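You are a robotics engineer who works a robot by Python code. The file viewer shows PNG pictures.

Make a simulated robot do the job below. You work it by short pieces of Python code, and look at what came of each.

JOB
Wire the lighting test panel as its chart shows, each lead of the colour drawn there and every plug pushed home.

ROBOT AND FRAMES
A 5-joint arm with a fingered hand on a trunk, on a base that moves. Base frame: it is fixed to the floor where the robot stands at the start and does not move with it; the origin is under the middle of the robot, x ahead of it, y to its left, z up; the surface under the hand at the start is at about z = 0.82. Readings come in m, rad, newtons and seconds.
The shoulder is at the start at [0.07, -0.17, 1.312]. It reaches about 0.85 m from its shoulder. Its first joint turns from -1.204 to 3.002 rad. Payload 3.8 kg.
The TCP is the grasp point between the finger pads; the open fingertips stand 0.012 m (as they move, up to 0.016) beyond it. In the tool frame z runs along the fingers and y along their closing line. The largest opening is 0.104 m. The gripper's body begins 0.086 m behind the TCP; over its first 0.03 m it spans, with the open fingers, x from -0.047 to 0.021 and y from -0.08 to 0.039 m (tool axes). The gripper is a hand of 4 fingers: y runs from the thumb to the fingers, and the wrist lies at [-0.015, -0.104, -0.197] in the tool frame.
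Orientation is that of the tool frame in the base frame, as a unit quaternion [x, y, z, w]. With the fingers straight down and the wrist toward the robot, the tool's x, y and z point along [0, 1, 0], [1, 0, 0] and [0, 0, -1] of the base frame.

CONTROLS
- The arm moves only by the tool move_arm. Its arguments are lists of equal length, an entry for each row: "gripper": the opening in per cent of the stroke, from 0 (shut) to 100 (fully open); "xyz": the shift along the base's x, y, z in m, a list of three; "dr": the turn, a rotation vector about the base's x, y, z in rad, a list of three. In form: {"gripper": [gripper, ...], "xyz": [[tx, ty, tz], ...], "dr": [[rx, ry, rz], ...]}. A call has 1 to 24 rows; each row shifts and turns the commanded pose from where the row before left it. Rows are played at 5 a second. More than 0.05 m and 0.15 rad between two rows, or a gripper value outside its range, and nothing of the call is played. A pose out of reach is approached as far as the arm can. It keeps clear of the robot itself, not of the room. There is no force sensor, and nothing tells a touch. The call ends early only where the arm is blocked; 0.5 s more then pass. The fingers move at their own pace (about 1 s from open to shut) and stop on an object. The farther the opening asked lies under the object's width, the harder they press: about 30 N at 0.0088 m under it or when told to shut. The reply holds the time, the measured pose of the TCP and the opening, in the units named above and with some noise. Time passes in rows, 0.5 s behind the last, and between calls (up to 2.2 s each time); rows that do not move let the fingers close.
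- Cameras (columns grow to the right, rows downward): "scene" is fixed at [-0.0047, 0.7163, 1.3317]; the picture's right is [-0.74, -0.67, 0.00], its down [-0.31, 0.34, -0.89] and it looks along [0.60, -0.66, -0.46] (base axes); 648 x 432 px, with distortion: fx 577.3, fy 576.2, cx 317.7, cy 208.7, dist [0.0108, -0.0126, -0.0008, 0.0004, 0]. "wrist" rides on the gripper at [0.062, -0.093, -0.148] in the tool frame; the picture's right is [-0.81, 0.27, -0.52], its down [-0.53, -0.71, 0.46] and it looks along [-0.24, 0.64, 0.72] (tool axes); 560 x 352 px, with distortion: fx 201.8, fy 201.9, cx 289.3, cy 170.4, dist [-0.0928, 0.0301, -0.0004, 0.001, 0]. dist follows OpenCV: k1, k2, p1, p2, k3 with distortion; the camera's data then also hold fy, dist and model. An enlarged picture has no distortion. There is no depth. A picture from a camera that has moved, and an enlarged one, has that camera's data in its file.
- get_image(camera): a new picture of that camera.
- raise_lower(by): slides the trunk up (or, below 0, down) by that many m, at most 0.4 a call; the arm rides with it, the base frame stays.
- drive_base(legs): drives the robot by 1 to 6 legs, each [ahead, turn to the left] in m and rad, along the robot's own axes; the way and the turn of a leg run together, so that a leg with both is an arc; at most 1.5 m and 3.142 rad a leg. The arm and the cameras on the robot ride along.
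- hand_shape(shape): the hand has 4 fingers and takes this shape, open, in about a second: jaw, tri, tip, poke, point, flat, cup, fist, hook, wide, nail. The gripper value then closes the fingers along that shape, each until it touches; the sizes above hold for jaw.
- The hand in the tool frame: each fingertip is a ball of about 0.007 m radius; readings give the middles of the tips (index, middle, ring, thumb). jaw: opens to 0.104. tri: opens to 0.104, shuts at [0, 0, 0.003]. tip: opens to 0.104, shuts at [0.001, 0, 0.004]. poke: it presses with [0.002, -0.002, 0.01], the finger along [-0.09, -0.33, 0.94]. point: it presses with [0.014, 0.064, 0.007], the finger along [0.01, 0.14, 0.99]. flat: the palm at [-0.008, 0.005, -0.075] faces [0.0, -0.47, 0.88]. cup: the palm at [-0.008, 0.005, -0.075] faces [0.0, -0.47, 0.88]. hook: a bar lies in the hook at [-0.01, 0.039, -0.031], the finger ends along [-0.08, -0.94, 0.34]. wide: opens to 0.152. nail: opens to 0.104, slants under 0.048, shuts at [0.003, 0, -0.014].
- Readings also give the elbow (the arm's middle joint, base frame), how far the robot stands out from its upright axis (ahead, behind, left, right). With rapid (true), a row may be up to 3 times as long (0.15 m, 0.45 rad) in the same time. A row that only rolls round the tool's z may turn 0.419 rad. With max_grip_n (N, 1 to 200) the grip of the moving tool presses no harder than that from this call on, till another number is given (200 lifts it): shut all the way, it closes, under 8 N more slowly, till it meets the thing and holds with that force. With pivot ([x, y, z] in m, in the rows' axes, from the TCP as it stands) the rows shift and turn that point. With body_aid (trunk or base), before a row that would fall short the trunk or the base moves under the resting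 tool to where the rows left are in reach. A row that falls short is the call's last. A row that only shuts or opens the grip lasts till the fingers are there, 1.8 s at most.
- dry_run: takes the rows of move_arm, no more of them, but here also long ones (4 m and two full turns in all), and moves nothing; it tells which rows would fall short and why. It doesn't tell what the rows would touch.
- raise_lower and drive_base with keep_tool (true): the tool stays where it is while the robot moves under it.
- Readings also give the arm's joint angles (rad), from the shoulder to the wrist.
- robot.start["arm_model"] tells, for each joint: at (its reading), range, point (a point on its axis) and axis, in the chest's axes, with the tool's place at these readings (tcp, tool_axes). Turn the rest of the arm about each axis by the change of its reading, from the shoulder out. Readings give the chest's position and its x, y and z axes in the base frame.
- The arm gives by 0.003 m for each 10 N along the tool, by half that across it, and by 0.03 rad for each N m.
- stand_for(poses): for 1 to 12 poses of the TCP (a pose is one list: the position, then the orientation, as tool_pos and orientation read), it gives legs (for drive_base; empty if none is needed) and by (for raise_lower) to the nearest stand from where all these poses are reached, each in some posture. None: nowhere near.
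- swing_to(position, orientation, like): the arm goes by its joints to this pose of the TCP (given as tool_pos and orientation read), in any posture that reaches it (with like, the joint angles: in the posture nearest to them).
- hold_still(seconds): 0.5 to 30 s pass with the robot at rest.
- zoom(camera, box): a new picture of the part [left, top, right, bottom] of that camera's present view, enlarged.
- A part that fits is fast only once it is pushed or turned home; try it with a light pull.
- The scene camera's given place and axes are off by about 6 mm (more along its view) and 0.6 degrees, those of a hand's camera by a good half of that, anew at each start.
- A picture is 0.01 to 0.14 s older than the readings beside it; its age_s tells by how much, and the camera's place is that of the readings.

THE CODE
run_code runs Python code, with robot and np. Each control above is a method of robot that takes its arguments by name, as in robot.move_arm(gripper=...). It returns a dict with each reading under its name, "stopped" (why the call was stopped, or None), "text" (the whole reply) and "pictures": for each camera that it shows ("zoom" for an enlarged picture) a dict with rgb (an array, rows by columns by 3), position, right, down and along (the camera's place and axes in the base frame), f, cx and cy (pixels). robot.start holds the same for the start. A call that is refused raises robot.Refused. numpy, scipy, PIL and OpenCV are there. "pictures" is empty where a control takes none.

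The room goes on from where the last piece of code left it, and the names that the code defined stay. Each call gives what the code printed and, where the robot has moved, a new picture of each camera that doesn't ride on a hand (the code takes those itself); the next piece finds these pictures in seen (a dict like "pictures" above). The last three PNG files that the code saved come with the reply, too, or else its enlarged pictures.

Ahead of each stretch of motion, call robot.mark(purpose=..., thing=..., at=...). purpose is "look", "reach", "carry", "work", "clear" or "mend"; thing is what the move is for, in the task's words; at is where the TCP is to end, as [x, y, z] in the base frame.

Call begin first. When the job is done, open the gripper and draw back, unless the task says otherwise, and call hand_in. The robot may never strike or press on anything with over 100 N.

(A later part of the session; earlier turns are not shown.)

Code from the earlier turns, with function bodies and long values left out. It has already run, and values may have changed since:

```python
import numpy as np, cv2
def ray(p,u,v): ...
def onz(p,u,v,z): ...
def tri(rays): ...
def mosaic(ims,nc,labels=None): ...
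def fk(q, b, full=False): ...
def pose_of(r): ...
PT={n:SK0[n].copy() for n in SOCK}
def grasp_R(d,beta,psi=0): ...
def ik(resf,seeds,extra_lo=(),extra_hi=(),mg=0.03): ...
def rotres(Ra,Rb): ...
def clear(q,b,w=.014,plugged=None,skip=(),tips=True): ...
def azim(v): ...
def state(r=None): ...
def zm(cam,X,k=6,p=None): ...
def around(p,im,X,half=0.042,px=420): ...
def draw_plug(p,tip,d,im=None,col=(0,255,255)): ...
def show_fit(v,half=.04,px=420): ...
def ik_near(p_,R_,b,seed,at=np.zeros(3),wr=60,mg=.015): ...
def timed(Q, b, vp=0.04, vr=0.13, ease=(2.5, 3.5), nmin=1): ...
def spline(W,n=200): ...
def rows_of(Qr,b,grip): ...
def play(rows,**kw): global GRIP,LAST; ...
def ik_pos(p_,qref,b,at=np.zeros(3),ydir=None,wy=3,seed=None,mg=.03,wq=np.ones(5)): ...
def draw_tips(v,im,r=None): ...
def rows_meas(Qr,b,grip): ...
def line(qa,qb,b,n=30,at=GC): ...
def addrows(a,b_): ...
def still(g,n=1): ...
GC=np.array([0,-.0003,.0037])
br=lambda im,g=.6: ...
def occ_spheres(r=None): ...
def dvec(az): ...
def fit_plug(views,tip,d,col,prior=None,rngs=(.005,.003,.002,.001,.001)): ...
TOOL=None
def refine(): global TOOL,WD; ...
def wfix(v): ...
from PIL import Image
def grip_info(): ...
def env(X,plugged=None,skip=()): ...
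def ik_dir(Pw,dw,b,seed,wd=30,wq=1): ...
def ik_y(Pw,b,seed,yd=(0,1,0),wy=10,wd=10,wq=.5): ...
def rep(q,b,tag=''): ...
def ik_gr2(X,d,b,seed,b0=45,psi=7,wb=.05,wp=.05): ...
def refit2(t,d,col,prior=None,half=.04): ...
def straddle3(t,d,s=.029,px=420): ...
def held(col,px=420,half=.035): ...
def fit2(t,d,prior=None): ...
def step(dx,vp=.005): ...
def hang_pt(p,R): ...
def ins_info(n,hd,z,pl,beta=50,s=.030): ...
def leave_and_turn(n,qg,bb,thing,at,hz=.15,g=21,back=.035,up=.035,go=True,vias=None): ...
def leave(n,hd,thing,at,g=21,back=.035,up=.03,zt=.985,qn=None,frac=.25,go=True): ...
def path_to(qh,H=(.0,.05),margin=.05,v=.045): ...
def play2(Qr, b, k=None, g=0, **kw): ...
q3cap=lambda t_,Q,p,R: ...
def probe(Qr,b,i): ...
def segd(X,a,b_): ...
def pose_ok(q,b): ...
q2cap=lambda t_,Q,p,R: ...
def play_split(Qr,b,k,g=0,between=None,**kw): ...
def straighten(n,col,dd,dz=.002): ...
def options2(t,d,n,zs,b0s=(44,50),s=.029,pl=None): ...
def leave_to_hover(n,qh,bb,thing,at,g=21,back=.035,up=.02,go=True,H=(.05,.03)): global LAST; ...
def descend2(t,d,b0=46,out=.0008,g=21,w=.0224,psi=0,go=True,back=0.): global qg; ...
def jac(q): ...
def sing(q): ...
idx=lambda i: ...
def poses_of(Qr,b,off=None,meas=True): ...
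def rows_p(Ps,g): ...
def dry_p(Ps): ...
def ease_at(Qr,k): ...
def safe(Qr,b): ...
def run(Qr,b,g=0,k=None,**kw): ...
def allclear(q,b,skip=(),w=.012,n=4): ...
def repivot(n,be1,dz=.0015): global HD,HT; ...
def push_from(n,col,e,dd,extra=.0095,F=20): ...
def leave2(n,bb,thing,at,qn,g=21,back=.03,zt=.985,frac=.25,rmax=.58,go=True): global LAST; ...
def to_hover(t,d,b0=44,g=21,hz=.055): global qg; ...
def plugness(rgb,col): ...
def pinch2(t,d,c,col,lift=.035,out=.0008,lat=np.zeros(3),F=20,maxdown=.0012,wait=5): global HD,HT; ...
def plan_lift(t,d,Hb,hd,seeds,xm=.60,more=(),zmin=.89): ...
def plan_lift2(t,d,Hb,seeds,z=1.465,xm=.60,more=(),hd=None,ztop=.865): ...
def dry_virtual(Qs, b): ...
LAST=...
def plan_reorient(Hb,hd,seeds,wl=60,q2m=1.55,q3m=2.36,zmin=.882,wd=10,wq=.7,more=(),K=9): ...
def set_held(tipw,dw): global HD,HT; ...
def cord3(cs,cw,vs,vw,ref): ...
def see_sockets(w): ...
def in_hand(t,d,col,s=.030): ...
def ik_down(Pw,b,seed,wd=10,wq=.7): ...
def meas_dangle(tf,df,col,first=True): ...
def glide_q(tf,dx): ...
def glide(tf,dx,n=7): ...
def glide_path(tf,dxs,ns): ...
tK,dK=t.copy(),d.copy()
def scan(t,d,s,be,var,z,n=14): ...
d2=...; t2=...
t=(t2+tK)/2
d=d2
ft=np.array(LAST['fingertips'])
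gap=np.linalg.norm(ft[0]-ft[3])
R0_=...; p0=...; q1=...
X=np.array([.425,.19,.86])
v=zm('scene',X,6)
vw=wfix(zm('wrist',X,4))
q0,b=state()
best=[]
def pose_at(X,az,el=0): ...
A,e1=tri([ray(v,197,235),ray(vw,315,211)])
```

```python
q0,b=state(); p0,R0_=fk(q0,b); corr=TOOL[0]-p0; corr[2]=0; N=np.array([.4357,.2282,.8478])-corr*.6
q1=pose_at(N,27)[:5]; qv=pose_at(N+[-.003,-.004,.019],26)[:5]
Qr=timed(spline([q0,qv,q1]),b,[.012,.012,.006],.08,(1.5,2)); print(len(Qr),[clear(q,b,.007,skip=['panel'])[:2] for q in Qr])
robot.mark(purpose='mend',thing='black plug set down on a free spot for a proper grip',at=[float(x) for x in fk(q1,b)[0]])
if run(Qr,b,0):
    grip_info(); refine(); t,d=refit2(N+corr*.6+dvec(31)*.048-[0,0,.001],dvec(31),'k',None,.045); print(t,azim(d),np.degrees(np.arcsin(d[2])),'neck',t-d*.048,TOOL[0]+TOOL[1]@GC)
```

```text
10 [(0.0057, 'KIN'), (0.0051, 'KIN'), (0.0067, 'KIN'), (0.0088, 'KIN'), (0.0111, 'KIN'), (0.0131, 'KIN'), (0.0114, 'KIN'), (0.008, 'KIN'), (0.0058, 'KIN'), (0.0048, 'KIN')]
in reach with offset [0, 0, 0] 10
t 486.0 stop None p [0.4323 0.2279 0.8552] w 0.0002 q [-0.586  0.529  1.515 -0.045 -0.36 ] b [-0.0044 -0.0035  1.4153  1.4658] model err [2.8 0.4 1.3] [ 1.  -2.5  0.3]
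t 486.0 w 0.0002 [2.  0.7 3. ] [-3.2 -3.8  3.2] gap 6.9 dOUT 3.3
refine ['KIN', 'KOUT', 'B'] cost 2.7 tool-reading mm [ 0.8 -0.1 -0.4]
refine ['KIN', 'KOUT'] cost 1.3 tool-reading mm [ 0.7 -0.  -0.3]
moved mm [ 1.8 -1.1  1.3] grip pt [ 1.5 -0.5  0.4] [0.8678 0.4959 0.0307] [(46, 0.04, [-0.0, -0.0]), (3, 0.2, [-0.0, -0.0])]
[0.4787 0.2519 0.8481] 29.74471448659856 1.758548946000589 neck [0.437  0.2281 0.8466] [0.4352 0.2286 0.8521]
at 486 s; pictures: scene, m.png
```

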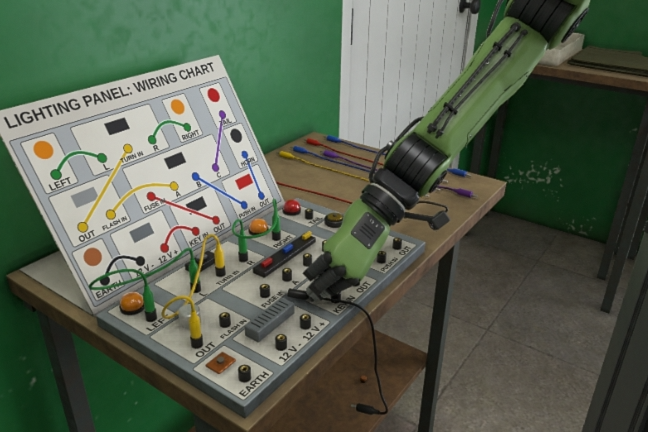

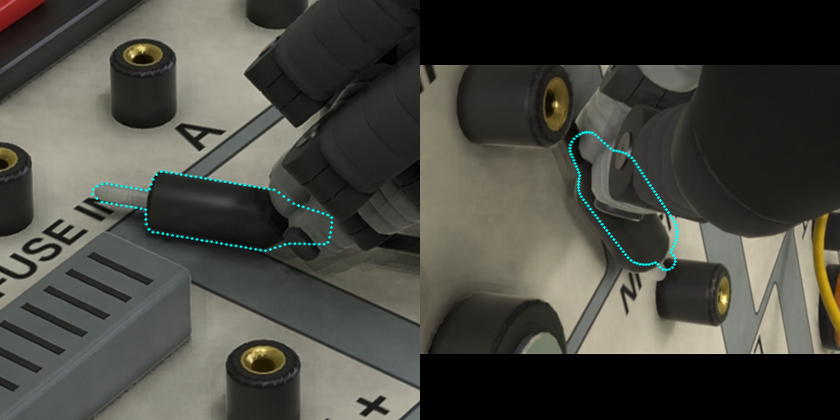

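```python
q0,b=state(); p0,R0_=fk(q0,b)
q1=ik_near(p0+[0,0,.0035],R0_,b,q0); q2=ik_near(p0+[0,0,.003],R0_,b,q0)
play(addrows(rows_of(np.array([q0,q1,q2]),b,[4,10]),still(10,1))); grip_info()
t,d=refit2(t,d,'k',lambda t_,d_:np.array([((t_-d_*.03)[2]-.8463)/.0005,d_[2]/.06]),.045); print(t,azim(d),np.degrees(np.arcsin(d[2])),'neck',t-d*.048,TOOL[0]+TOOL[1]@GC)
```

```text
t 487.7 stop None p [0.4335 0.2292 0.8536] w 0.0134 q [-0.593  0.536  1.52  -0.047 -0.346] b [ 0.0007 -0.0007  1.4159  1.4639] model err [-1.7  1.   0.9] [-1.2 -1.7  0.4]
t 487.7 w 0.0134 [ 0.8 11.3  4.6] [ -0.2 -13.6   1.6] gap 25.1 dOUT 2.9
refine ['KIN', 'KOUT', 'B'] cost 2.9 tool-reading mm [ 2.7 -0.2  0.1]
moved mm [ 0.5 -1.8 -1.8] grip pt [ 0.8 -2.4 -0.9] [ 0.8568  0.5157 -0.0005] [(48, 0.05, [0.0, -0.0]), (0, 0.0, [0.0, 0.0])]
[0.4792 0.2501 0.8463] 31.044964530652166 -0.0302373158762039 neck [0.4381 0.2253 0.8463] [0.4384 0.2297 0.8507]
at 489 s; pictures: scene, m.png
```

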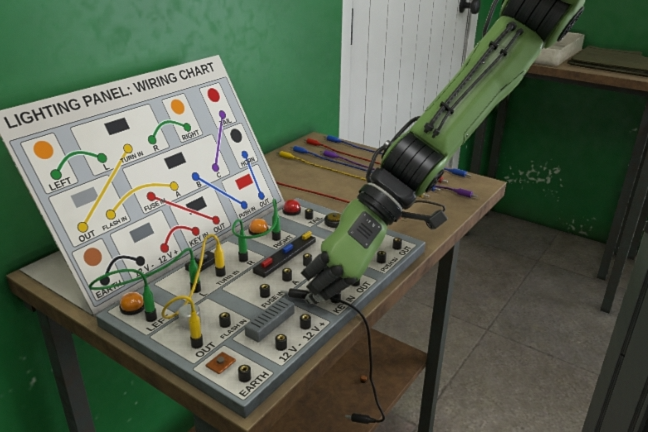

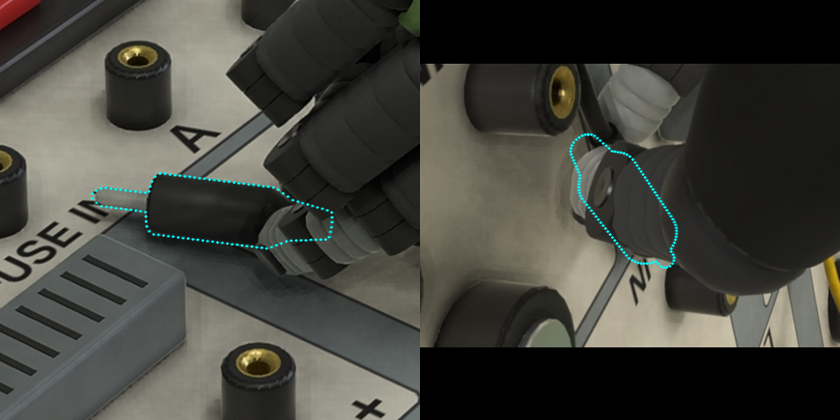

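```python
t=t+[-.0002,.0005,0]; GS=.031; q0,b=state(); corr=TOOL[0]-fk(q0,b)[0]*.3-pose_of(LAST)[0]*.7; X=t-d*GS+[0,0,.0018]-corr*.4
qg=ik_gr2(X,d,b,q0,46,0,wb=.3,wp=.02); qa=ik_pos((fk(q0,b)[0]+fk(qg,b)[0])/2+[0,0,.003],(q0+qg)/2,b)
Qr=timed(spline([q0,qa,qg]),b,.006,.06,(2,1.5)); print(len(Qr),[clear(q,b,.021,skip=['panel'])[:2] for q in Qr])
robot.mark(purpose='mend',thing='proper grip on the black plug',at=[float(x) for x in fk(qg,b)[0]])
play(rows_meas(Qr,b,21)); c=straddle3(t,d,GS)
```

```text
grasp 0.0 [-0.567  0.54   1.435  0.072 -0.438] [46.8 -0. ]
6 [(0.0056, 'key'), (0.0056, 'key'), (0.0058, 'key'), (0.0054, 'key'), (0.0043, 'key'), (0.0035, 'key')]
t 490.1 stop None p [0.4493 0.2331 0.8514] w 0.0204 q [-0.565  0.541  1.426  0.082 -0.438] b [-0.0005 -0.0004  1.416   1.4651] model err [-0.2 -0.3  0.2] [-1.7  0.1 -0.3]
refine ['KIN', 'KOUT', 'B'] cost 10.4 tool-reading mm [ 1.8 -0.2 -0.7]
plug - GC: along -0.5 y 1.0 out 1.7 dir in tool [-0.725 -0.003  0.689] w 0.0204 [[-0.0003, 0.0169, 0.0044], [-0.0003, -0.0196, 0.0026]]
at 491 s; pictures: scene, m.png
```

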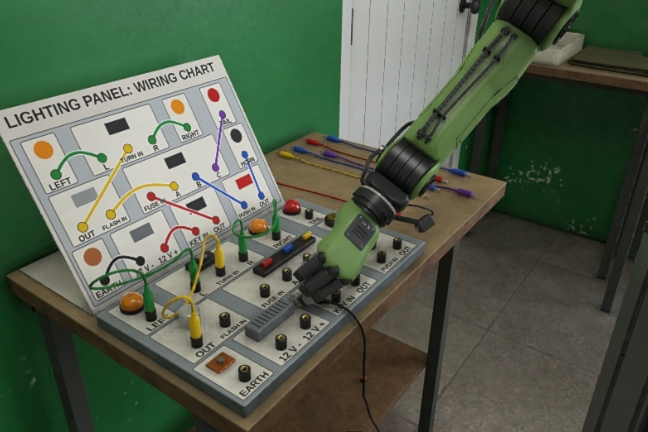

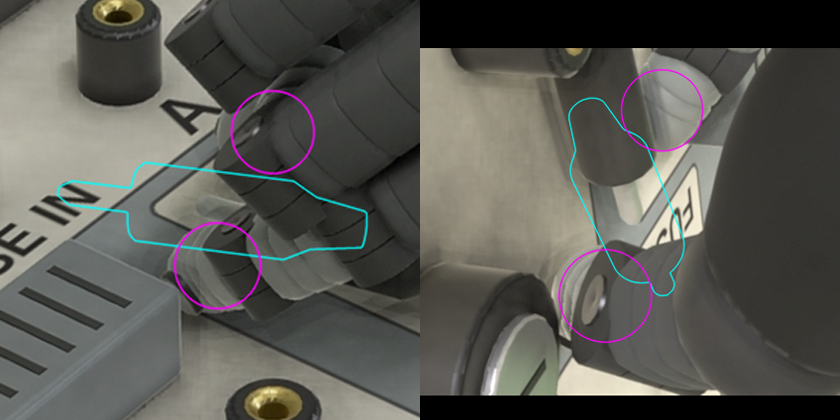

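```python
SKIPS={'KIN'}; refine(); X=t-d*.055; vw=wfix(zm('wrist',X,4)); v=zm('scene',X,6)
res=[]
for back in (.02,.026,.032):
    V=[wfix(zm('wrist',t-d*(back+.026),5))]; V[0]['occ']=occ_spheres()
    t2,d2,info=fit_plug(V,t-d*back,d,'k',lambda t_,d_:np.array([((t_-d_*.03)[2]-.8465)/.0005,d_[2]/.08]),rngs=(.004,.003,.002,.001,.001)); print(t2,azim(d2),np.degrees(np.arcsin(d2[2])),info); res.append((t2,d2,show_fit(V[0],.04,330)))
Image.fromarray(mosaic([mosaic([br(v['rgb'],.6),br(vw['rgb'],.6)],2),mosaic([r[2] for r in res],3)],1)).save('m.png')
```

```text
refine ['KOUT', 'B'] cost 2.5 tool-reading mm [ 1.6 -0.2 -0.8]
[0.4576 0.2451 0.8384] 45.500279261446416 -15.506485661090164 [(43, 0.1, [-0.0, -0.0])]
[0.4566 0.2351 0.845 ] 26.20120142219816 -2.773586250272315 [(37, 0.22, [-0.0, 0.0])]
[0.4571 0.2308 0.8488] 22.53179839461725 4.310555379134151 [(22, 0.14, [0.0, 0.0])]
at 491 s; pictures: m.png
```

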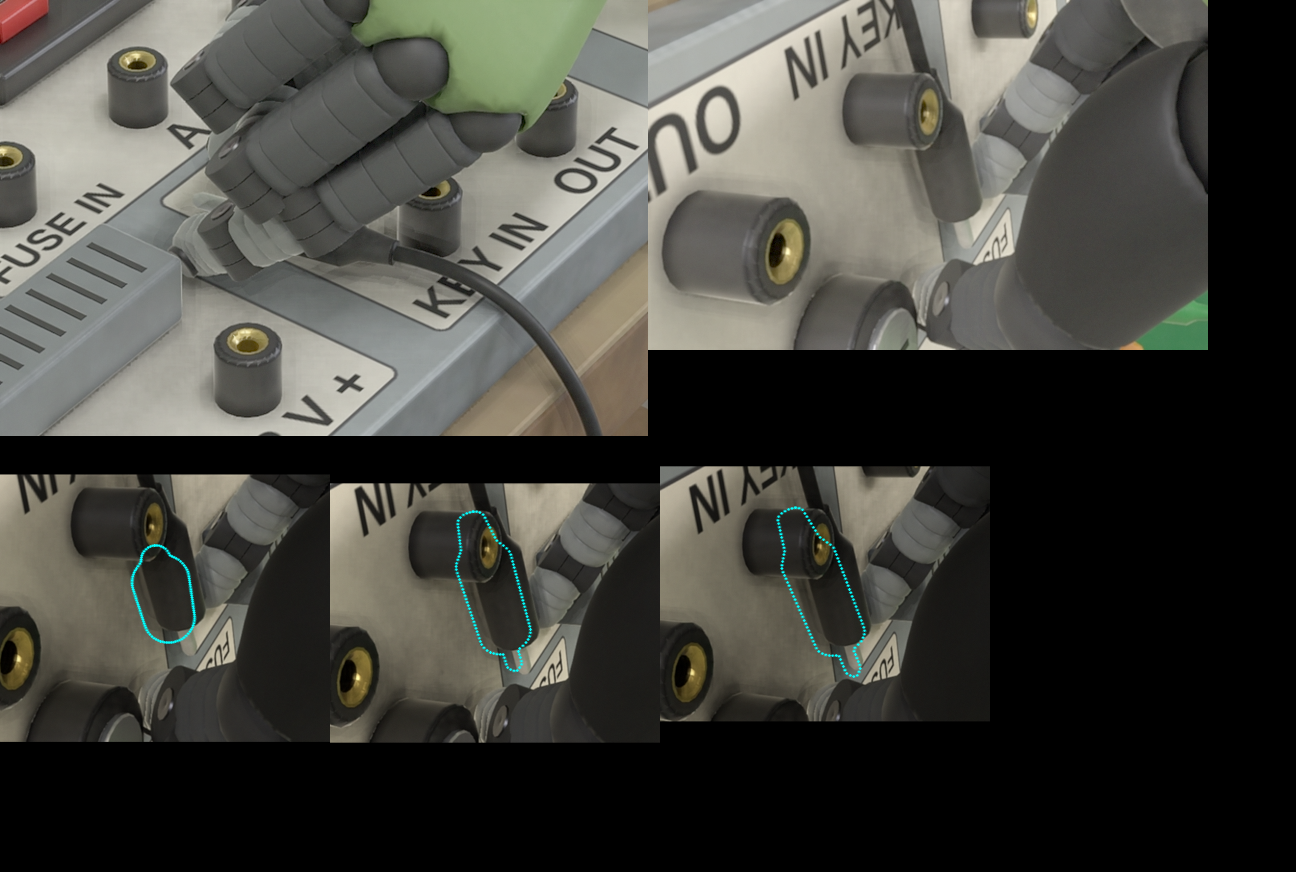

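```python
B,e2=tri([ray(v,394,252),ray(vw,281,73)]); print('tail',B,e2, onz(v,394,252,.846))
o_,dr=ray(vw,319,251); ss=np.linspace(.1,.3,400); P_=o_+ss[:,None]*dr; i=np.argmin(np.abs(P_[:,2]-.8468)); print('tip on z',P_[i],np.linalg.norm(P_[i]-B))
A=P_[i]; d=(A-B)/np.linalg.norm(A-B); t=B+d*.052
V=[zm('scene',t-d*.035,6),wfix(zm('wrist',t-d*.026,5))]
for u in V: u['occ']=np.r_[occ_spheres(),[[*(PT['KIN']-[0,0,k]),.0085] for k in (.003,.008,.012)]]
V[1]['ss']=.0005
t2,d2,info=fit_plug(V,t,d,'k',lambda t_,d_:np.r_[((t_-d_*.035)[2]-.8463)/.0005,d_[2]/.08,(t_-d_*.052-B)/.0015],rngs=(.002,.0015,.001,.001)); print(t2,azim(d2),np.degrees(np.arcsin(d2[2])),info,'tail',t2-d2*.052)
Image.fromarray(mosaic([show_fit(u,.04,450) for u in V],2)).save('m.png')
q0,b=state()
for s in (.022,.025,.028,.031):
    q=ik_gr2(t2-d2*s+[0,0,.0015],d2,b,q0,50,0,wb=1,wp=.02); print(s,[[c[:2] for c in allclear(q,b,['panel'],w_,3)] for w_ in (.012,.019)])
```

```text
tail [0.4103 0.222  0.8475] [np.float64(7.250871358162847e-06), np.float64(7.250871358428595e-06)] [0.4116 0.2206 0.846 ]
tip on z [0.4595 0.2365 0.8469] 0.05127027633184894
[0.4589 0.238  0.8461] 19.739391788410863 -0.7314437392177668 [(19, 0.17, [0.0, -0.0]), (27, 0.05, [-0.1, -0.2])] tail [0.41   0.2204 0.8468]
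grasp 0.01 [-0.571  0.536  1.545 -0.164 -0.213] [56. -0.]
0.022 [[(0.0071, 'KIN'), (0.0108, 'key'), (0.015, 'key2')], [(0.0077, 'key'), (0.0081, 'KIN'), (0.0118, 'key2')]]
grasp 0.01 [-0.576  0.533  1.552 -0.168 -0.214] [56.2 -0. ]
0.025 [[(0.0049, 'KIN'), (0.0117, 'key'), (0.016, 'key2')], [(0.0056, 'KIN'), (0.0087, 'key'), (0.0128, 'key2')]]
grasp 0.01 [-0.58   0.53   1.559 -0.172 -0.215] [56.4 -0. ]
0.028 [[(0.0022, 'KIN'), (0.0128, 'key'), (0.0165, 'VP')], [(0.0031, 'KIN'), (0.0098, 'key'), (0.0132, 'VP')]]
grasp 0.01 [-0.584  0.526  1.566 -0.175 -0.215] [56.6 -0. ]
0.031 [[(-0.0002, 'KIN'), (0.014, 'key'), (0.017, 'VP')], [(0.0007, 'KIN'), (0.0112, 'key'), (0.0136, 'VP')]]
at 491 s; pictures: m.png
```

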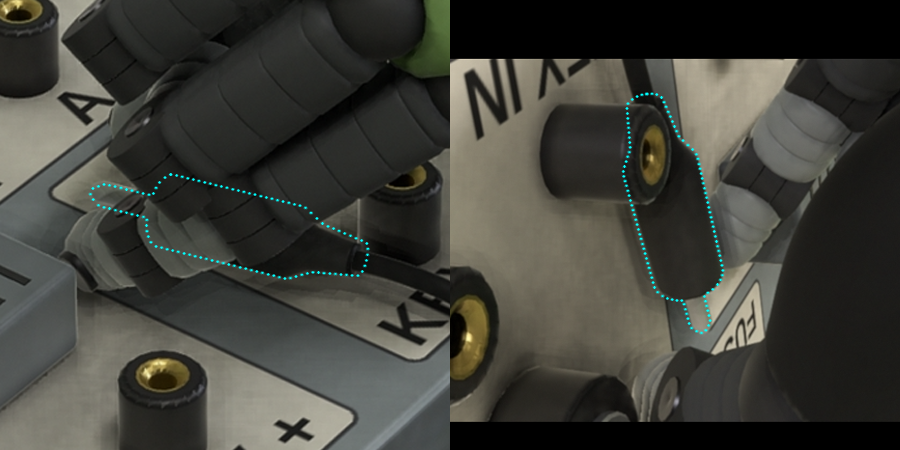

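```python
t,d=t2+[0,.0004,0],d2; GS=.0285; q0,b=state(); corr=TOOL[0]-fk(q0,b)[0]*.3-pose_of(LAST)[0]*.7; X=t-d*GS+[0,0,.0016]-corr*.5
qg=ik_gr2(X,d,b,q0,56,0,wb=.3,wp=.02); qa=ik_pos((fk(q0,b)[0]+fk(qg,b)[0])/2+[0,0,.003],(q0+qg)/2,b)
Qr=timed(spline([q0,qa,qg]),b,.006,.06,(1.5,1.5)); print(len(Qr),[clear(q,b,.0204,skip=['panel'])[:2] for q in Qr])
play(rows_meas(Qr,b,21)); c=straddle3(t,d,GS)
```

```text
grasp 0.0 [-0.581  0.528  1.563 -0.176 -0.215] [56.4 -0. ]
7 [(0.0039, 'key'), (0.0046, 'key'), (0.0059, 'key'), (0.0072, 'key'), (0.0083, 'key'), (0.004, 'KIN'), (0.0024, 'KIN')]
t 492.5 stop None p [0.4294 0.228  0.8512] w 0.021 q [-0.585  0.531  1.564 -0.173 -0.209] b [ 0.     -0.0002  1.416   1.4651] model err [-0.6  1.  -0.4] [2.8 0.4 1.2]
refine ['KOUT', 'B'] cost 2.1 tool-reading mm [ 1.7 -0.7  0.4]
plug - GC: along -0.5 y 1.2 out 2.0 dir in tool [-0.836  0.002  0.549] w 0.021 [[-0.0001, 0.0187, 0.0035], [-0.0009, -0.0186, 0.0029]]
at 492 s; pictures: scene, m.png
```

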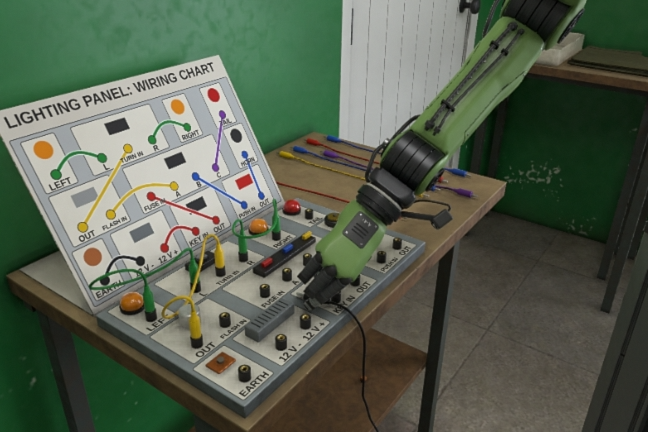

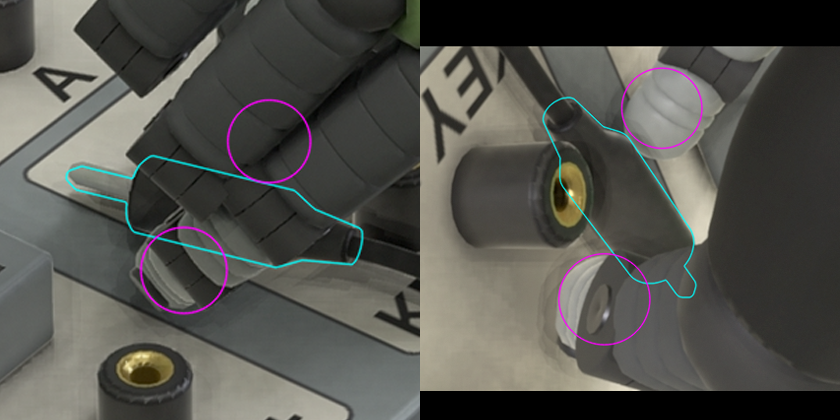

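```python
SKIPS=set()
V=pinch2(t,d,c,'k',lift=.035,out=.0009,lat=np.array([-.004,0.0,0]),F=20,wait=6)
```

```text
t 494.3 stop None p [0.429  0.2302 0.8527] w 0.003 q [-0.578  0.527  1.562 -0.168 -0.213] b [-0.0009 -0.0001  1.416   1.465 ] model err [ 0.7 -1.1  0.4] [ 2.6 -0.4 -1.8]
t 494.3 w 0.0030 [ 0.2 10.4  4.7] [ -0.5 -10.3   2.8] gap 20.8 dOUT 1.9
t 495.9 stop None p [0.4267 0.2281 0.8854] w 0.0 q [-0.67   0.618  1.677 -0.141 -0.218] b [ 0.0002 -0.0013  1.416   1.4656] model err [-0.3  1.4 -0.3] [-2.  -0.7  1.5]
t 495.9 w 0.0000 [3.2 4.  4.5] [-0.4 -5.7  2.5] gap 10.5 dOUT 3.9
refine ['KIN', 'VP', 'KOUT', 'A', 'FUSE'] cost 2.4 tool-reading mm [ 1.2 -0.4 -0.2]
held [-0.022  -0.0008  0.0235] [-0.8556 -0.0145  0.5174] beta 58.8 out 4.9 s 30.3 y 0.5 [(23, 0.18, [0.1, 0.3]), (23, 0.38, [0.1, 0.0])]
   out_GC 5.5
at 496 s; pictures: scene, m.png
```

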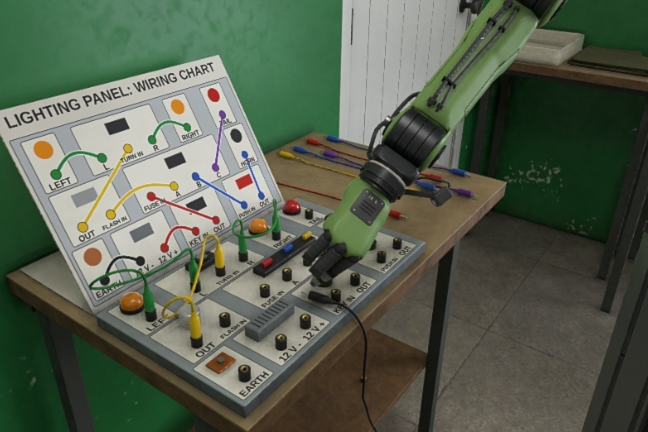

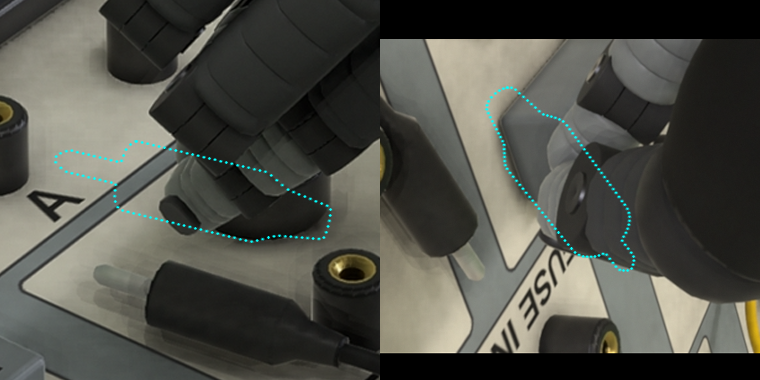

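```python
t,d=refit2(t,d,'k',None,.045); t,d=refit2(t,d,'k',None,.045); print(t,azim(d),np.degrees(np.arcsin(d[2])),'z mid',(t-d*.026)[2])
q0,b=state()
for s in (.021,.023,.025):
    q=ik_gr2(t-d*s+[0,0,.0012],d,b,q0,50,0,wb=1,wp=.02); print(s,[[c for c in allclear(q,b,[],w_,3)] for w_ in (.012,.019)])
for psi in (-8,8):
    q=ik_gr2(t-d*.023+[0,0,.0012],d,b,q0,50,psi,wb=1,wp=.02); print(psi,[[c[:2] for c in allclear(q,b,[],w_,3)] for w_ in (.012,.019)])
```

```text
refine ['KIN', 'VP', 'KOUT', 'FUSE', 'B'] cost 1.9 tool-reading mm [ 1.2 -0.4 -0.2]
moved mm [-1.5 -0.4  0.4] grip pt [-2.3  2.   0.5] [ 0.967   0.2543 -0.0155] [(46, 0.2, [-0.0, -0.0]), (38, 0.39, [-0.0, -0.0])]
refine ['KIN', 'VP', 'KOUT', 'A', 'FUSE', 'VM', 'B'] cost 2.1 tool-reading mm [ 1.2 -0.4 -0.1]
moved mm [ 0.2 -2.7  0.3] grip pt [-0.5  1.4 -0.3] [0.9935 0.1134 0.0059] [(37, 0.02, [-0.0, 0.0]), (49, 0.07, [0.0, 0.0])]
[0.4577 0.2353 0.8469] 6.510288538734686 0.3389777570389691 z mid 0.8467438471948933
grasp 0.04 [-0.537  0.534  1.592 -0.352  0.028] [65.4 -0. ]
0.021 [[(0.0004, 'panel', [0.001, 0.012, 0.004]), (0.0052, 'KIN', [0.0, -0.019, -0.01]), (0.0098, 'batt', [0.003, 0.02, -0.011])], [(0.0004, 'panel', [0.001, 0.016, 0.004]), (0.0045, 'KIN', [0.0, -0.023, -0.01]), (0.0072, 'batt', [0.003, 0.024, -0.011])]]
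grasp 0.04 [-0.539  0.531  1.596 -0.354  0.027] [65.5 -0. ]
0.023 [[(0.0004, 'panel', [0.001, 0.012, 0.004]), (0.0035, 'KIN', [0.0, -0.019, -0.01]), (0.0111, 'batt', [0.003, 0.02, -0.011])], [(0.0004, 'panel', [0.001, 0.016, 0.004]), (0.0027, 'KIN', [0.0, -0.023, -0.01]), (0.0087, 'batt', [0.003, 0.024, -0.011])]]
grasp 0.04 [-0.54   0.528  1.6   -0.357  0.026] [65.6 -0. ]
0.025 [[(0.0004, 'panel', [0.001, 0.012, 0.004]), (0.0019, 'KIN', [0.0, -0.019, -0.01]), (0.0119, 'VP', [0.004, 0.022, -0.018])], [(0.0004, 'panel', [0.001, 0.016, 0.004]), (0.0011, 'KIN', [0.0, -0.023, -0.01]), (0.0097, 'VP', [0.004, 0.025, -0.018])]]
grasp 0.02 [-0.49   0.496  1.635 -0.562 -0.094] [62.6 -8. ]
-8 [[(-0.0014, 'panel'), (0.0047, 'KIN'), (0.0085, 'VP')], [(-0.0019, 'panel'), (0.0041, 'KIN'), (0.006, 'VP')]]
grasp 0.06 [-0.569  0.557  1.524 -0.127  0.138] [69.2  8. ]
8 [[(-0.001, 'panel'), (0.0029, 'KIN'), (0.0127, 'batt')], [(-0.0015, 'panel'), (0.0023, 'KIN'), (0.0099, 'batt')]]
at 496 s; pictures: m.png
```

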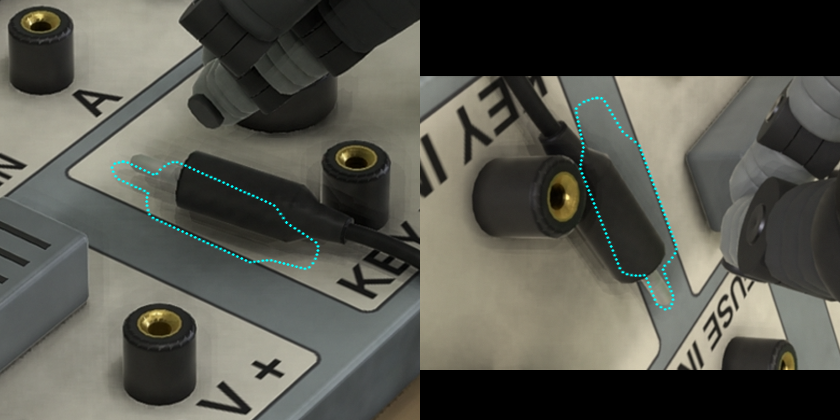

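```python
refine(); X=np.array([.425,.222,.847]); v=zm('scene',X,6); vw=wfix(zm('wrist',X,5))
Image.fromarray(mosaic([br(v['rgb'],.5),br(vw['rgb'],.5)],2)).save('m.png')
```

```text
refine ['KIN', 'VP', 'KOUT', 'FUSE', 'B'] cost 1.9 tool-reading mm [ 1.2 -0.4 -0.1]
at 496 s; pictures: m.png
```

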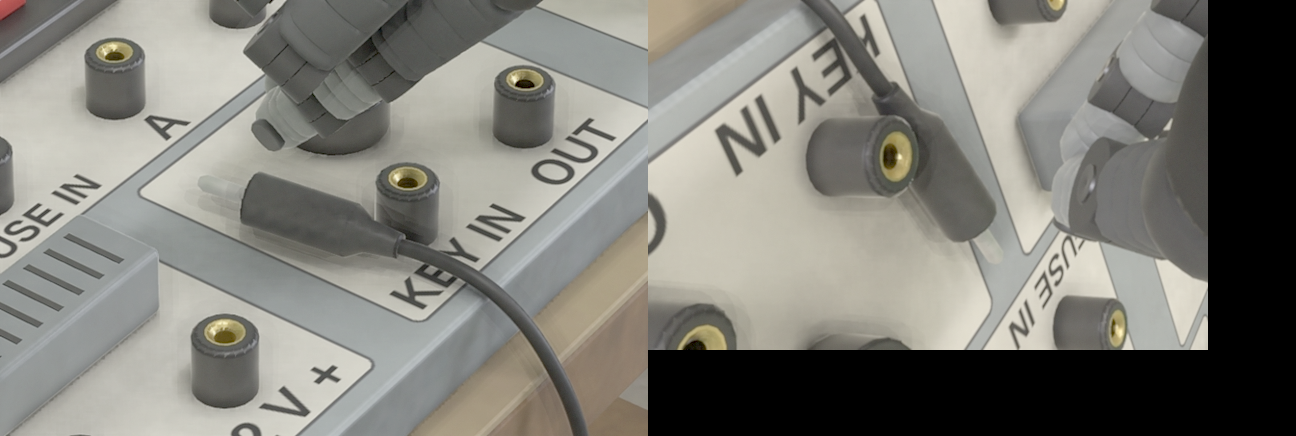

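```python
A,e1=tri([ray(v,199,183),ray(vw,349,261)]); B,e2=tri([ray(v,401,246),ray(vw,237,92)]); print(A,e1,B,e2,np.linalg.norm(A-B))
d=(A-B)/np.linalg.norm(A-B); t=(A+B)/2+d*.026
V=[zm('scene',t-d*.026,6),wfix(zm('wrist',t-d*.026,5))]; V[1]['ss']=.0004
for u in V: u['occ']=np.r_[occ_spheres(),[[*(PT['KIN']-[0,0,k]),.0085] for k in (.003,.008,.012)]]
t2,d2,info=fit_plug(V,t,d,'k',lambda t_,d_:np.r_[(t_-t)/.001,(d_-d)/.03],rngs=(.0015,.001,.001)); print(t2,azim(d2),np.degrees(np.arcsin(d2[2])),info,'tail',t2-d2*.052,'KIN s',(t2-PT['KIN'])@d2,'lat',np.cross(d2,PT['KIN']-t2)[2])
Image.fromarray(mosaic([show_fit(u,.04,450) for u in V],2)).save('m.png'); t,d=t2,d2
q0,b=state()
for hd in (1.416,1.55,1.25):
  bb=b.copy(); bb[2]=hd
  for s in (.019,.021,.023):
    q=ik_gr2(t-d*s+[0,0,.001],d,bb,q0,50,0,wb=1,wp=.02); print(hd,s,[[c[:2] for c in allclear(q,bb,['panel'],w_,2)] for w_ in (.012,.019)])
```

```text
[0.4548 0.2329 0.8484] [np.float64(0.0002957806671628181), np.float64(0.00029578066716272734)] [0.4061 0.2168 0.8461] [np.float64(0.0002347239039953602), np.float64(0.00023472390399529032)] 0.05132815145998231
[0.4547 0.2331 0.8487] 18.714459108583945 3.3168578229398933 [(80, 0.08, [0.0, -0.0]), (40, 0.13, [0.1, -0.0])] tail [0.4055 0.2164 0.8457] KIN s 0.04694820736985373 lat -0.013363579191897203
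grasp 0.02 [-0.578  0.538  1.557 -0.181 -0.189] [61. -0.]
1.416 0.019 [[(0.0059, 'KIN'), (0.0096, 'key')], [(0.0067, 'key'), (0.0069, 'KIN')]]
grasp 0.02 [-0.58   0.535  1.561 -0.183 -0.19 ] [61.2 -0. ]
1.416 0.021 [[(0.0041, 'KIN'), (0.0103, 'key')], [(0.0052, 'KIN'), (0.0073, 'key')]]
grasp 0.02 [-0.583  0.532  1.565 -0.185 -0.191] [61.3 -0. ]
1.416 0.023 [[(0.0024, 'KIN'), (0.0111, 'key')], [(0.0036, 'KIN'), (0.008, 'key')]]
grasp 0.06 [-0.704  0.672  1.543 -0.127  0.142] [69.7 -0. ]
1.55 0.019 [[(0.0079, 'KIN'), (0.0095, 'key')], [(0.0066, 'key'), (0.0089, 'KIN')]]
grasp 0.06 [-0.706  0.669  1.547 -0.129  0.14 ] [69.8 -0. ]
1.55 0.021 [[(0.0062, 'KIN'), (0.01, 'key')], [(0.0071, 'key'), (0.0072, 'KIN')]]
grasp 0.06 [-0.708  0.667  1.551 -0.131  0.139] [69.9 -0. ]
1.55 0.023 [[(0.0044, 'KIN'), (0.0107, 'key')], [(0.0055, 'KIN'), (0.0077, 'key')]]
grasp 0.0 [-0.444  0.36   1.514 -0.14  -0.589] [50.6  0. ]
1.25 0.019 [[(0.003, 'KIN'), (0.0097, 'key')], [(0.0045, 'KIN'), (0.0069, 'key')]]
grasp 0.0 [-0.447  0.357  1.518 -0.142 -0.59 ] [50.8  0. ]
1.25 0.021 [[(0.0017, 'KIN'), (0.0106, 'key')], [(0.003, 'KIN'), (0.0076, 'key')]]
grasp 0.0 [-0.451  0.355  1.522 -0.144 -0.591] [50.9  0. ]
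1.25 0.023 [[(-0.0, 'KIN'), (0.0115, 'key')], [(0.0013, 'KIN'), (0.0084, 'key')]]
at 496 s; pictures: m.png
```

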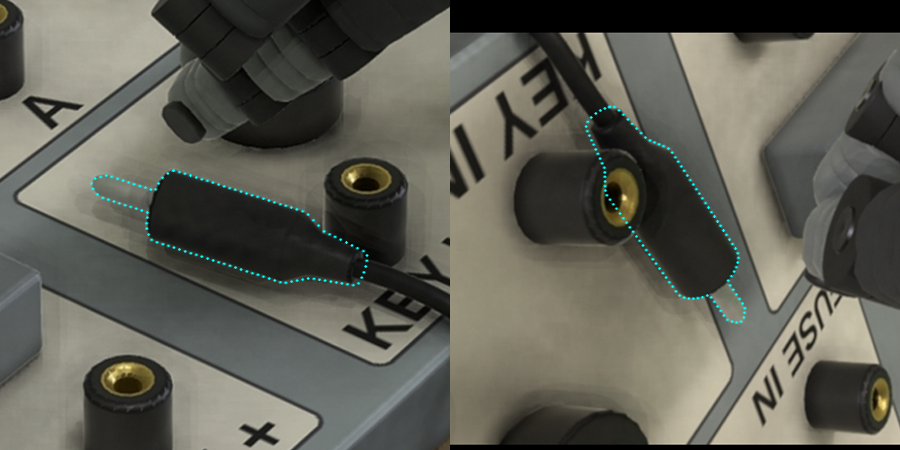

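```python
GS=.0205; q0,b=state(); qg=ik_gr2(t-d*GS+[0,0,.001],d,b,q0,61,0,wb=.3,wp=.02)
corr=TOOL[0]-fk(q0,b)[0]*.3-pose_of(LAST)[0]*.7; X=t-d*GS+[0,0,.0012]-corr*.7; print(corr)
qg=ik_gr2(X,d,b,qg,61,0,wb=.3,wp=.02); p1,R1=fk(qg,b); qa=ik_pos(X+[0,0,.024],qg,b,at=GC,ydir=R1[:,1],wy=8)
Qr=timed(np.r_[line(q0,qa,b,20),line(qa,qg,b,12)[1:]],b,[.005,.007,.007],.1,(2,2)); print(len(Qr),[clear(q,b,.021,skip=['panel'])[:2] for q in Qr[-5:]])
robot.mark(purpose='mend',thing='new grip on the black plug, clear of KEY IN',at=[float(x) for x in p1])
play(rows_meas(Qr,b,21)); c=straddle3(t,d,GS)
```

```text
grasp 0.0 [-0.58   0.536  1.56  -0.183 -0.189] [61.1 -0. ]
[ 0.0011  0.     -0.0002]
grasp 0.0 [-0.581  0.535  1.563 -0.185 -0.189] [61.2 -0. ]
9 [(0.0145, 'KIN'), (0.0112, 'key'), (0.0082, 'KIN'), (0.0062, 'KIN'), (0.0055, 'KIN')]
t 497.7 stop None p [0.4328 0.2279 0.852 ] w 0.0205 q [-0.581  0.534  1.566 -0.187 -0.192] b [-0.0003 -0.0016  1.416   1.4657] model err [ 1.4  1.5 -0.5] [ 1.6 -0.8  0.3]
refine ['KIN', 'KOUT', 'B'] cost 2.5 tool-reading mm [ 0.2 -0.8 -0. ]
plug - GC: along -0.0 y -1.0 out 1.4 dir in tool [-0.877 -0.002  0.481] w 0.0205 [[0.0007, 0.0177, 0.0046], [-0.0001, -0.0183, 0.0037]]
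at 498 s; pictures: scene, m.png
```

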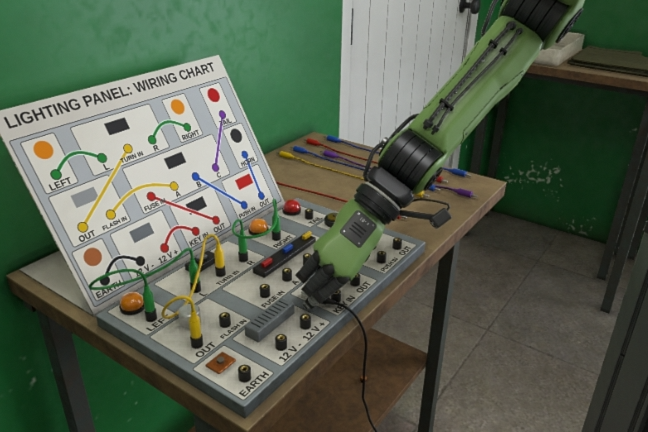

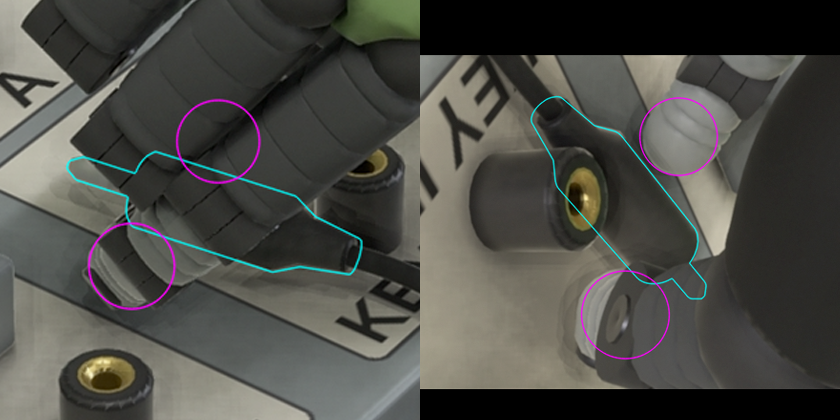

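```python
q0,b=state(); p0,R0_=fk(q0,b); zb=LAST['tool_pos'][2]; q1=ik_near(p0+[0,0,-.0007]+R0_[:,1]*-.0006,R0_,b,q0)
play(addrows(rows_of(np.array([q0,q1]),b,21),still(0,6)),max_grip_n=20); grip_info(); print('rose',LAST['tool_pos'][2]-zb)
p,R=pose_of(LAST); hd=R.T@d; hd[1]=0; HD=hd/np.linalg.norm(hd); HT=R.T@(t-d*GS-p)+HD*GS
refine(); p,R=TOOL; V=[zm('scene',t-d*.026,6),wfix(zm('wrist',t-d*.026,6))]; Image.fromarray(mosaic([around(v,draw_tips(v,draw_plug(v,t,d,br(v['rgb'],.55))),t-d*.026,.035,520) for v in V],2)).save('m.png')
ft=np.array(LAST['fingertips']); print('tips z',(ft[[0,3]]@R.T+p)[:,2],'axis z',(t-d*GS)[2])
```

```text
t 499.6 stop None p [0.432  0.2293 0.8527] w 0.0031 q [-0.579  0.534  1.562 -0.176 -0.194] b [ 0.     -0.0006  1.416   1.4657] model err [ 0.1  0.2 -0.3] [0.5 3.  0.2]
t 499.6 w 0.0031 [ 1.4 10.5  5.1] [ -0.2 -10.2   2.8] gap 20.9 dOUT 2.8
rose 0.0007000000000000339
refine ['KIN', 'KOUT', 'B'] cost 3.9 tool-reading mm [ 0.3  0.  -0.3]
tips z [0.8474 0.8501] axis z 0.8474905616870547
at 500 s; pictures: scene, m.png
```

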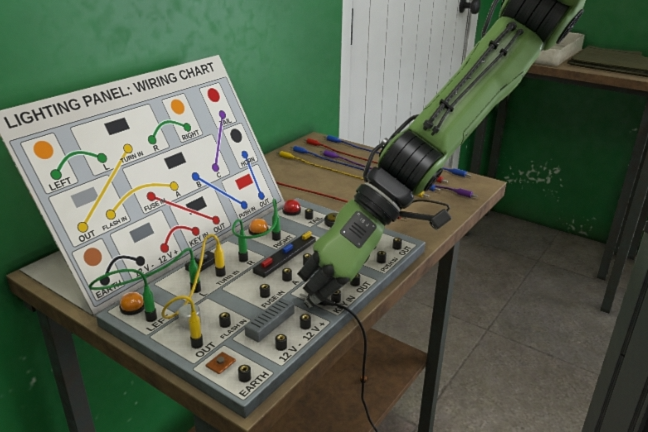

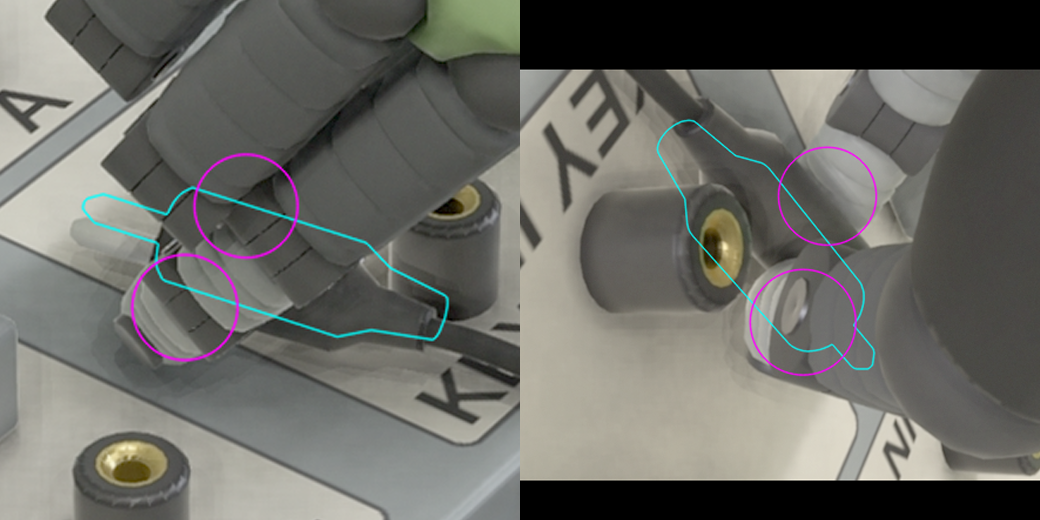

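```python
q0,b=state(); p0,R0_=fk(q0,b); X=p0+R0_@GC
# commanded pose lies about 1.4 mm under the measured one (the tips press on the panel)
qa=ik_gr2(X+R0_[:,1]*.0012,d,b,q0,63,5,wb=.5,wp=.02); qb_=ik_gr2(X+R0_[:,1]*.0012+[0,0,-.0012],d,b,q0,63,5,wb=.5,wp=.02); print(allclear(qb_,b,[],.018,3))
play(addrows(still(17,1),rows_of(np.array([q0,qa,qb_]),b,17))); grip_info(); zb=LAST['tool_pos'][2]
play(still(0,6),max_grip_n=20); grip_info(); print('rose',LAST['tool_pos'][2]-zb)
refine(); p,R=TOOL; V=[zm('scene',t-d*.026,6),wfix(zm('wrist',t-d*.026,6))]; Image.fromarray(mosaic([around(v,draw_tips(v,draw_plug(v,t,d,br(v['rgb'],.55))),t-d*.026,.035,520) for v in V],2)).save('m.png')
ft=np.array(LAST['fingertips']); print('tips z',(ft[[0,3]]@R.T+p)[:,2],'axis z',(t-d*GS)[2])
```

```text
grasp 0.0 [-0.586  0.543  1.519 -0.058 -0.137] [62.2  5. ]
grasp 0.0 [-0.584  0.54   1.513 -0.055 -0.141] [62.1  5. ]
[(-0.0, 'panel', [0.0, -0.016, 0.003]), (0.0037, 'KIN', [0.0, -0.022, -0.01]), (0.01, 'key', [0.0, -0.022, -0.01])]
t 501.9 stop None p [0.4311 0.2278 0.8517] w 0.018 q [-0.588  0.541  1.52  -0.066 -0.14 ] b [-0.0005 -0.001   1.416   1.4658] model err [ 0.5  0.1 -0.2] [ 0.4 -1.   1.6]
t 501.9 w 0.0180 [ 1.1 13.3  2.6] [ -1.8 -12.7   2.2] gap 26.2 dOUT 2.2
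t 503.5 stop None p [0.4317 0.2275 0.8515] w 0.0145 q [-0.588  0.543  1.517 -0.063 -0.14 ] b [ 0.0004 -0.0013  1.416   1.4663] model err [-1.   0.5 -0.7] [0.7 0.7 0.5]
t 503.5 w 0.0145 [ 2.2 11.3  3.1] [ -1.4 -10.    0.9] gap 21.7 dOUT 4.0
rose -0.00019999999999997797
refine ['KIN', 'KOUT', 'B'] cost 3.0 tool-reading mm [ 1.1 -0.2 -0.6]
tips z [0.848 0.85 ] axis z 0.8474905616870547
at 504 s; pictures: scene, m.png
```

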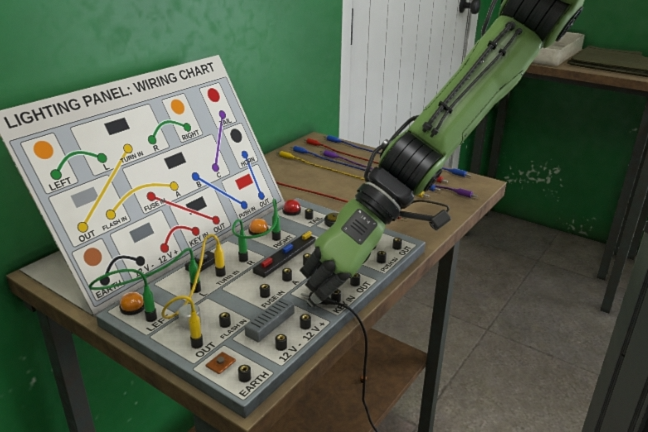

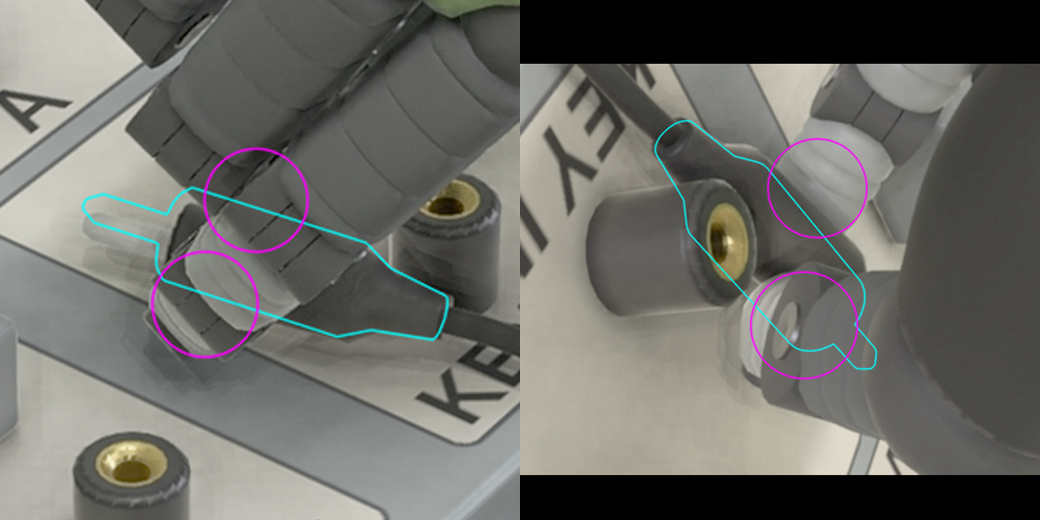

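```python
p,R=pose_of(LAST); t=t-d*.001+[0,0,-.001]; hd=R.T@d; hd[1]=0; HD=hd/np.linalg.norm(hd); HT=R.T@(t-d*GS-p)+HD*GS
q0,b=state(); p0,R0_=fk(q0,b); q1=ik_pos(p0+[0,0,.014],q0,b,ydir=R0_[:,1],wy=8)
play(addrows(rows_of(timed(line(q0,q1,b),b,.003,.08,(1,1)),b,0),still(0,1))); grip_info(); V=held('k')
```

```text
t 505.8 stop None p [0.433  0.227  0.8647] w 0.0162 q [-0.618  0.579  1.574 -0.094 -0.091] b [-0.0003 -0.001   1.416   1.4654] model err [0.9 0.2 0.8] [ 1.  -1.5  0.4]
t 505.8 w 0.0162 [ 1.5 12.4  2.7] [  2.7 -10.5   1.6] gap 23.0 dOUT 0.0
refine ['KIN', 'VP', 'KOUT'] cost 1.2 tool-reading mm [ 0.6  0.7 -1.4]
held [-0.0172  0.0022  0.0126] [-0.9221  0.0474  0.384 ] beta 67.4 out 2.1 s 21.9 y 0.2 [(37, 0.11, [-0.4, -0.9]), (46, 0.42, [-0.2, -0.0])]
   out_GC 1.7
at 508 s; pictures: scene, m.png
```

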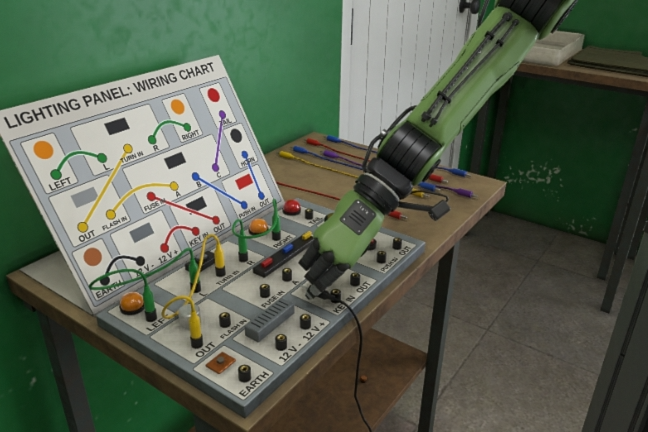

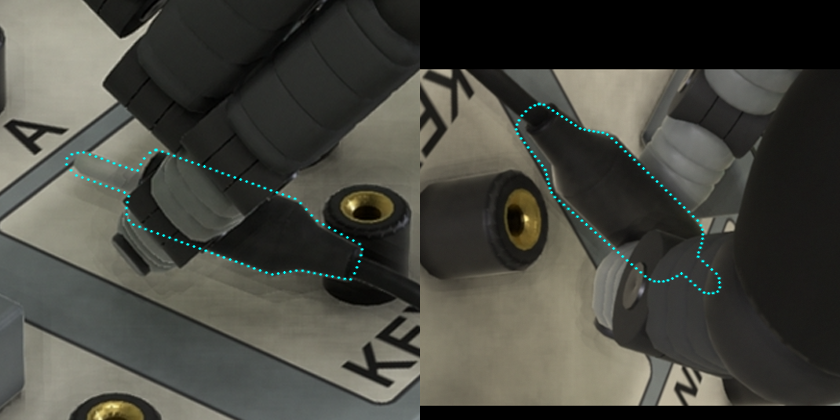

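```python
q0,b=state(); ex_=np.array([np.cos(np.radians(6.2)),np.sin(np.radians(6.2)),0]); ey_=np.array([-ex_[1],ex_[0],0])
for a_,b_ in (('KIN','VP'),('PIN','KOUT')):
    M=(PT[a_]+PT[b_])/2; M[2]=.8478
    for off in (-.003,0,.003,.006):
        tail=M-ex_*.007+ey_*off; tt=tail+dvec(7)*.052
        def f(x):
            p,R=fk(x[:5],(b[0],b[1],x[5],b[3])); return np.r_[(p+R@GC-(tt-dvec(7)*.029))*3000,rotres(R,grasp_R(dvec(7),np.radians(44),0))*100]
        o=ik(f,[np.array([-.4,.3,1.5,-.1,-.6,1.1])],[0],[2.2]); bb=b.copy(); bb[2]=o.x[5]
        print(a_,b_,off,round(o.cost,2),o.x.round(2),[[c[:2] for c in allclear(o.x[:5],bb,['panel'],w_,2)] for w_ in (.010,.020)])
```

```text
KIN VP -0.003 0.0 [-0.22  0.02  1.42 -0.22 -1.03  0.94] [[(-0.0013, 'KIN'), (0.0022, 'VP')], [(-0.0046, 'KIN'), (-0.0018, 'VP')]]
KIN VP 0 0.0 [-0.21  0.01  1.42 -0.22 -1.03  0.93] [[(-0.0002, 'VP'), (0.0004, 'KIN')], [(-0.0046, 'VP'), (-0.0023, 'KIN')]]
KIN VP 0.003 0.0 [-0.21  0.    1.41 -0.22 -1.04  0.93] [[(-0.0027, 'VP'), (0.0027, 'KIN')], [(-0.0069, 'VP'), (-0.0008, 'KIN')]]
KIN VP 0.006 0.0 [-0.2  -0.01  1.4  -0.22 -1.05  0.93] [[(-0.0055, 'VP'), (0.0052, 'KIN')], [(-0.007, 'VP'), (0.0011, 'KIN')]]
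PIN KOUT -0.003 0.0 [-0.48  0.25  1.54 -0.09 -0.77  0.97] [[(0.0001, 'PIN'), (0.0044, 'KOUT')], [(-0.0027, 'PIN'), (0.0007, 'KOUT')]]
PIN KOUT 0 0.0 [-0.47  0.25  1.54 -0.09 -0.78  0.97] [[(0.0018, 'KOUT'), (0.0023, 'PIN')], [(-0.0022, 'KOUT'), (-0.001, 'PIN')]]
PIN KOUT 0.003 0.0 [-0.47  0.24  1.54 -0.1  -0.78  0.97] [[(-0.0005, 'KOUT'), (0.0048, 'PIN')], [(-0.0051, 'KOUT'), (0.0008, 'PIN')]]
PIN KOUT 0.006 0.0 [-0.46  0.24  1.54 -0.1  -0.79  0.97] [[(-0.0032, 'KOUT'), (0.0074, 'PIN')], [(-0.007, 'KOUT'), (0.0031, 'PIN')]]
at 508 s; pictures: none, as the robot has not moved
```

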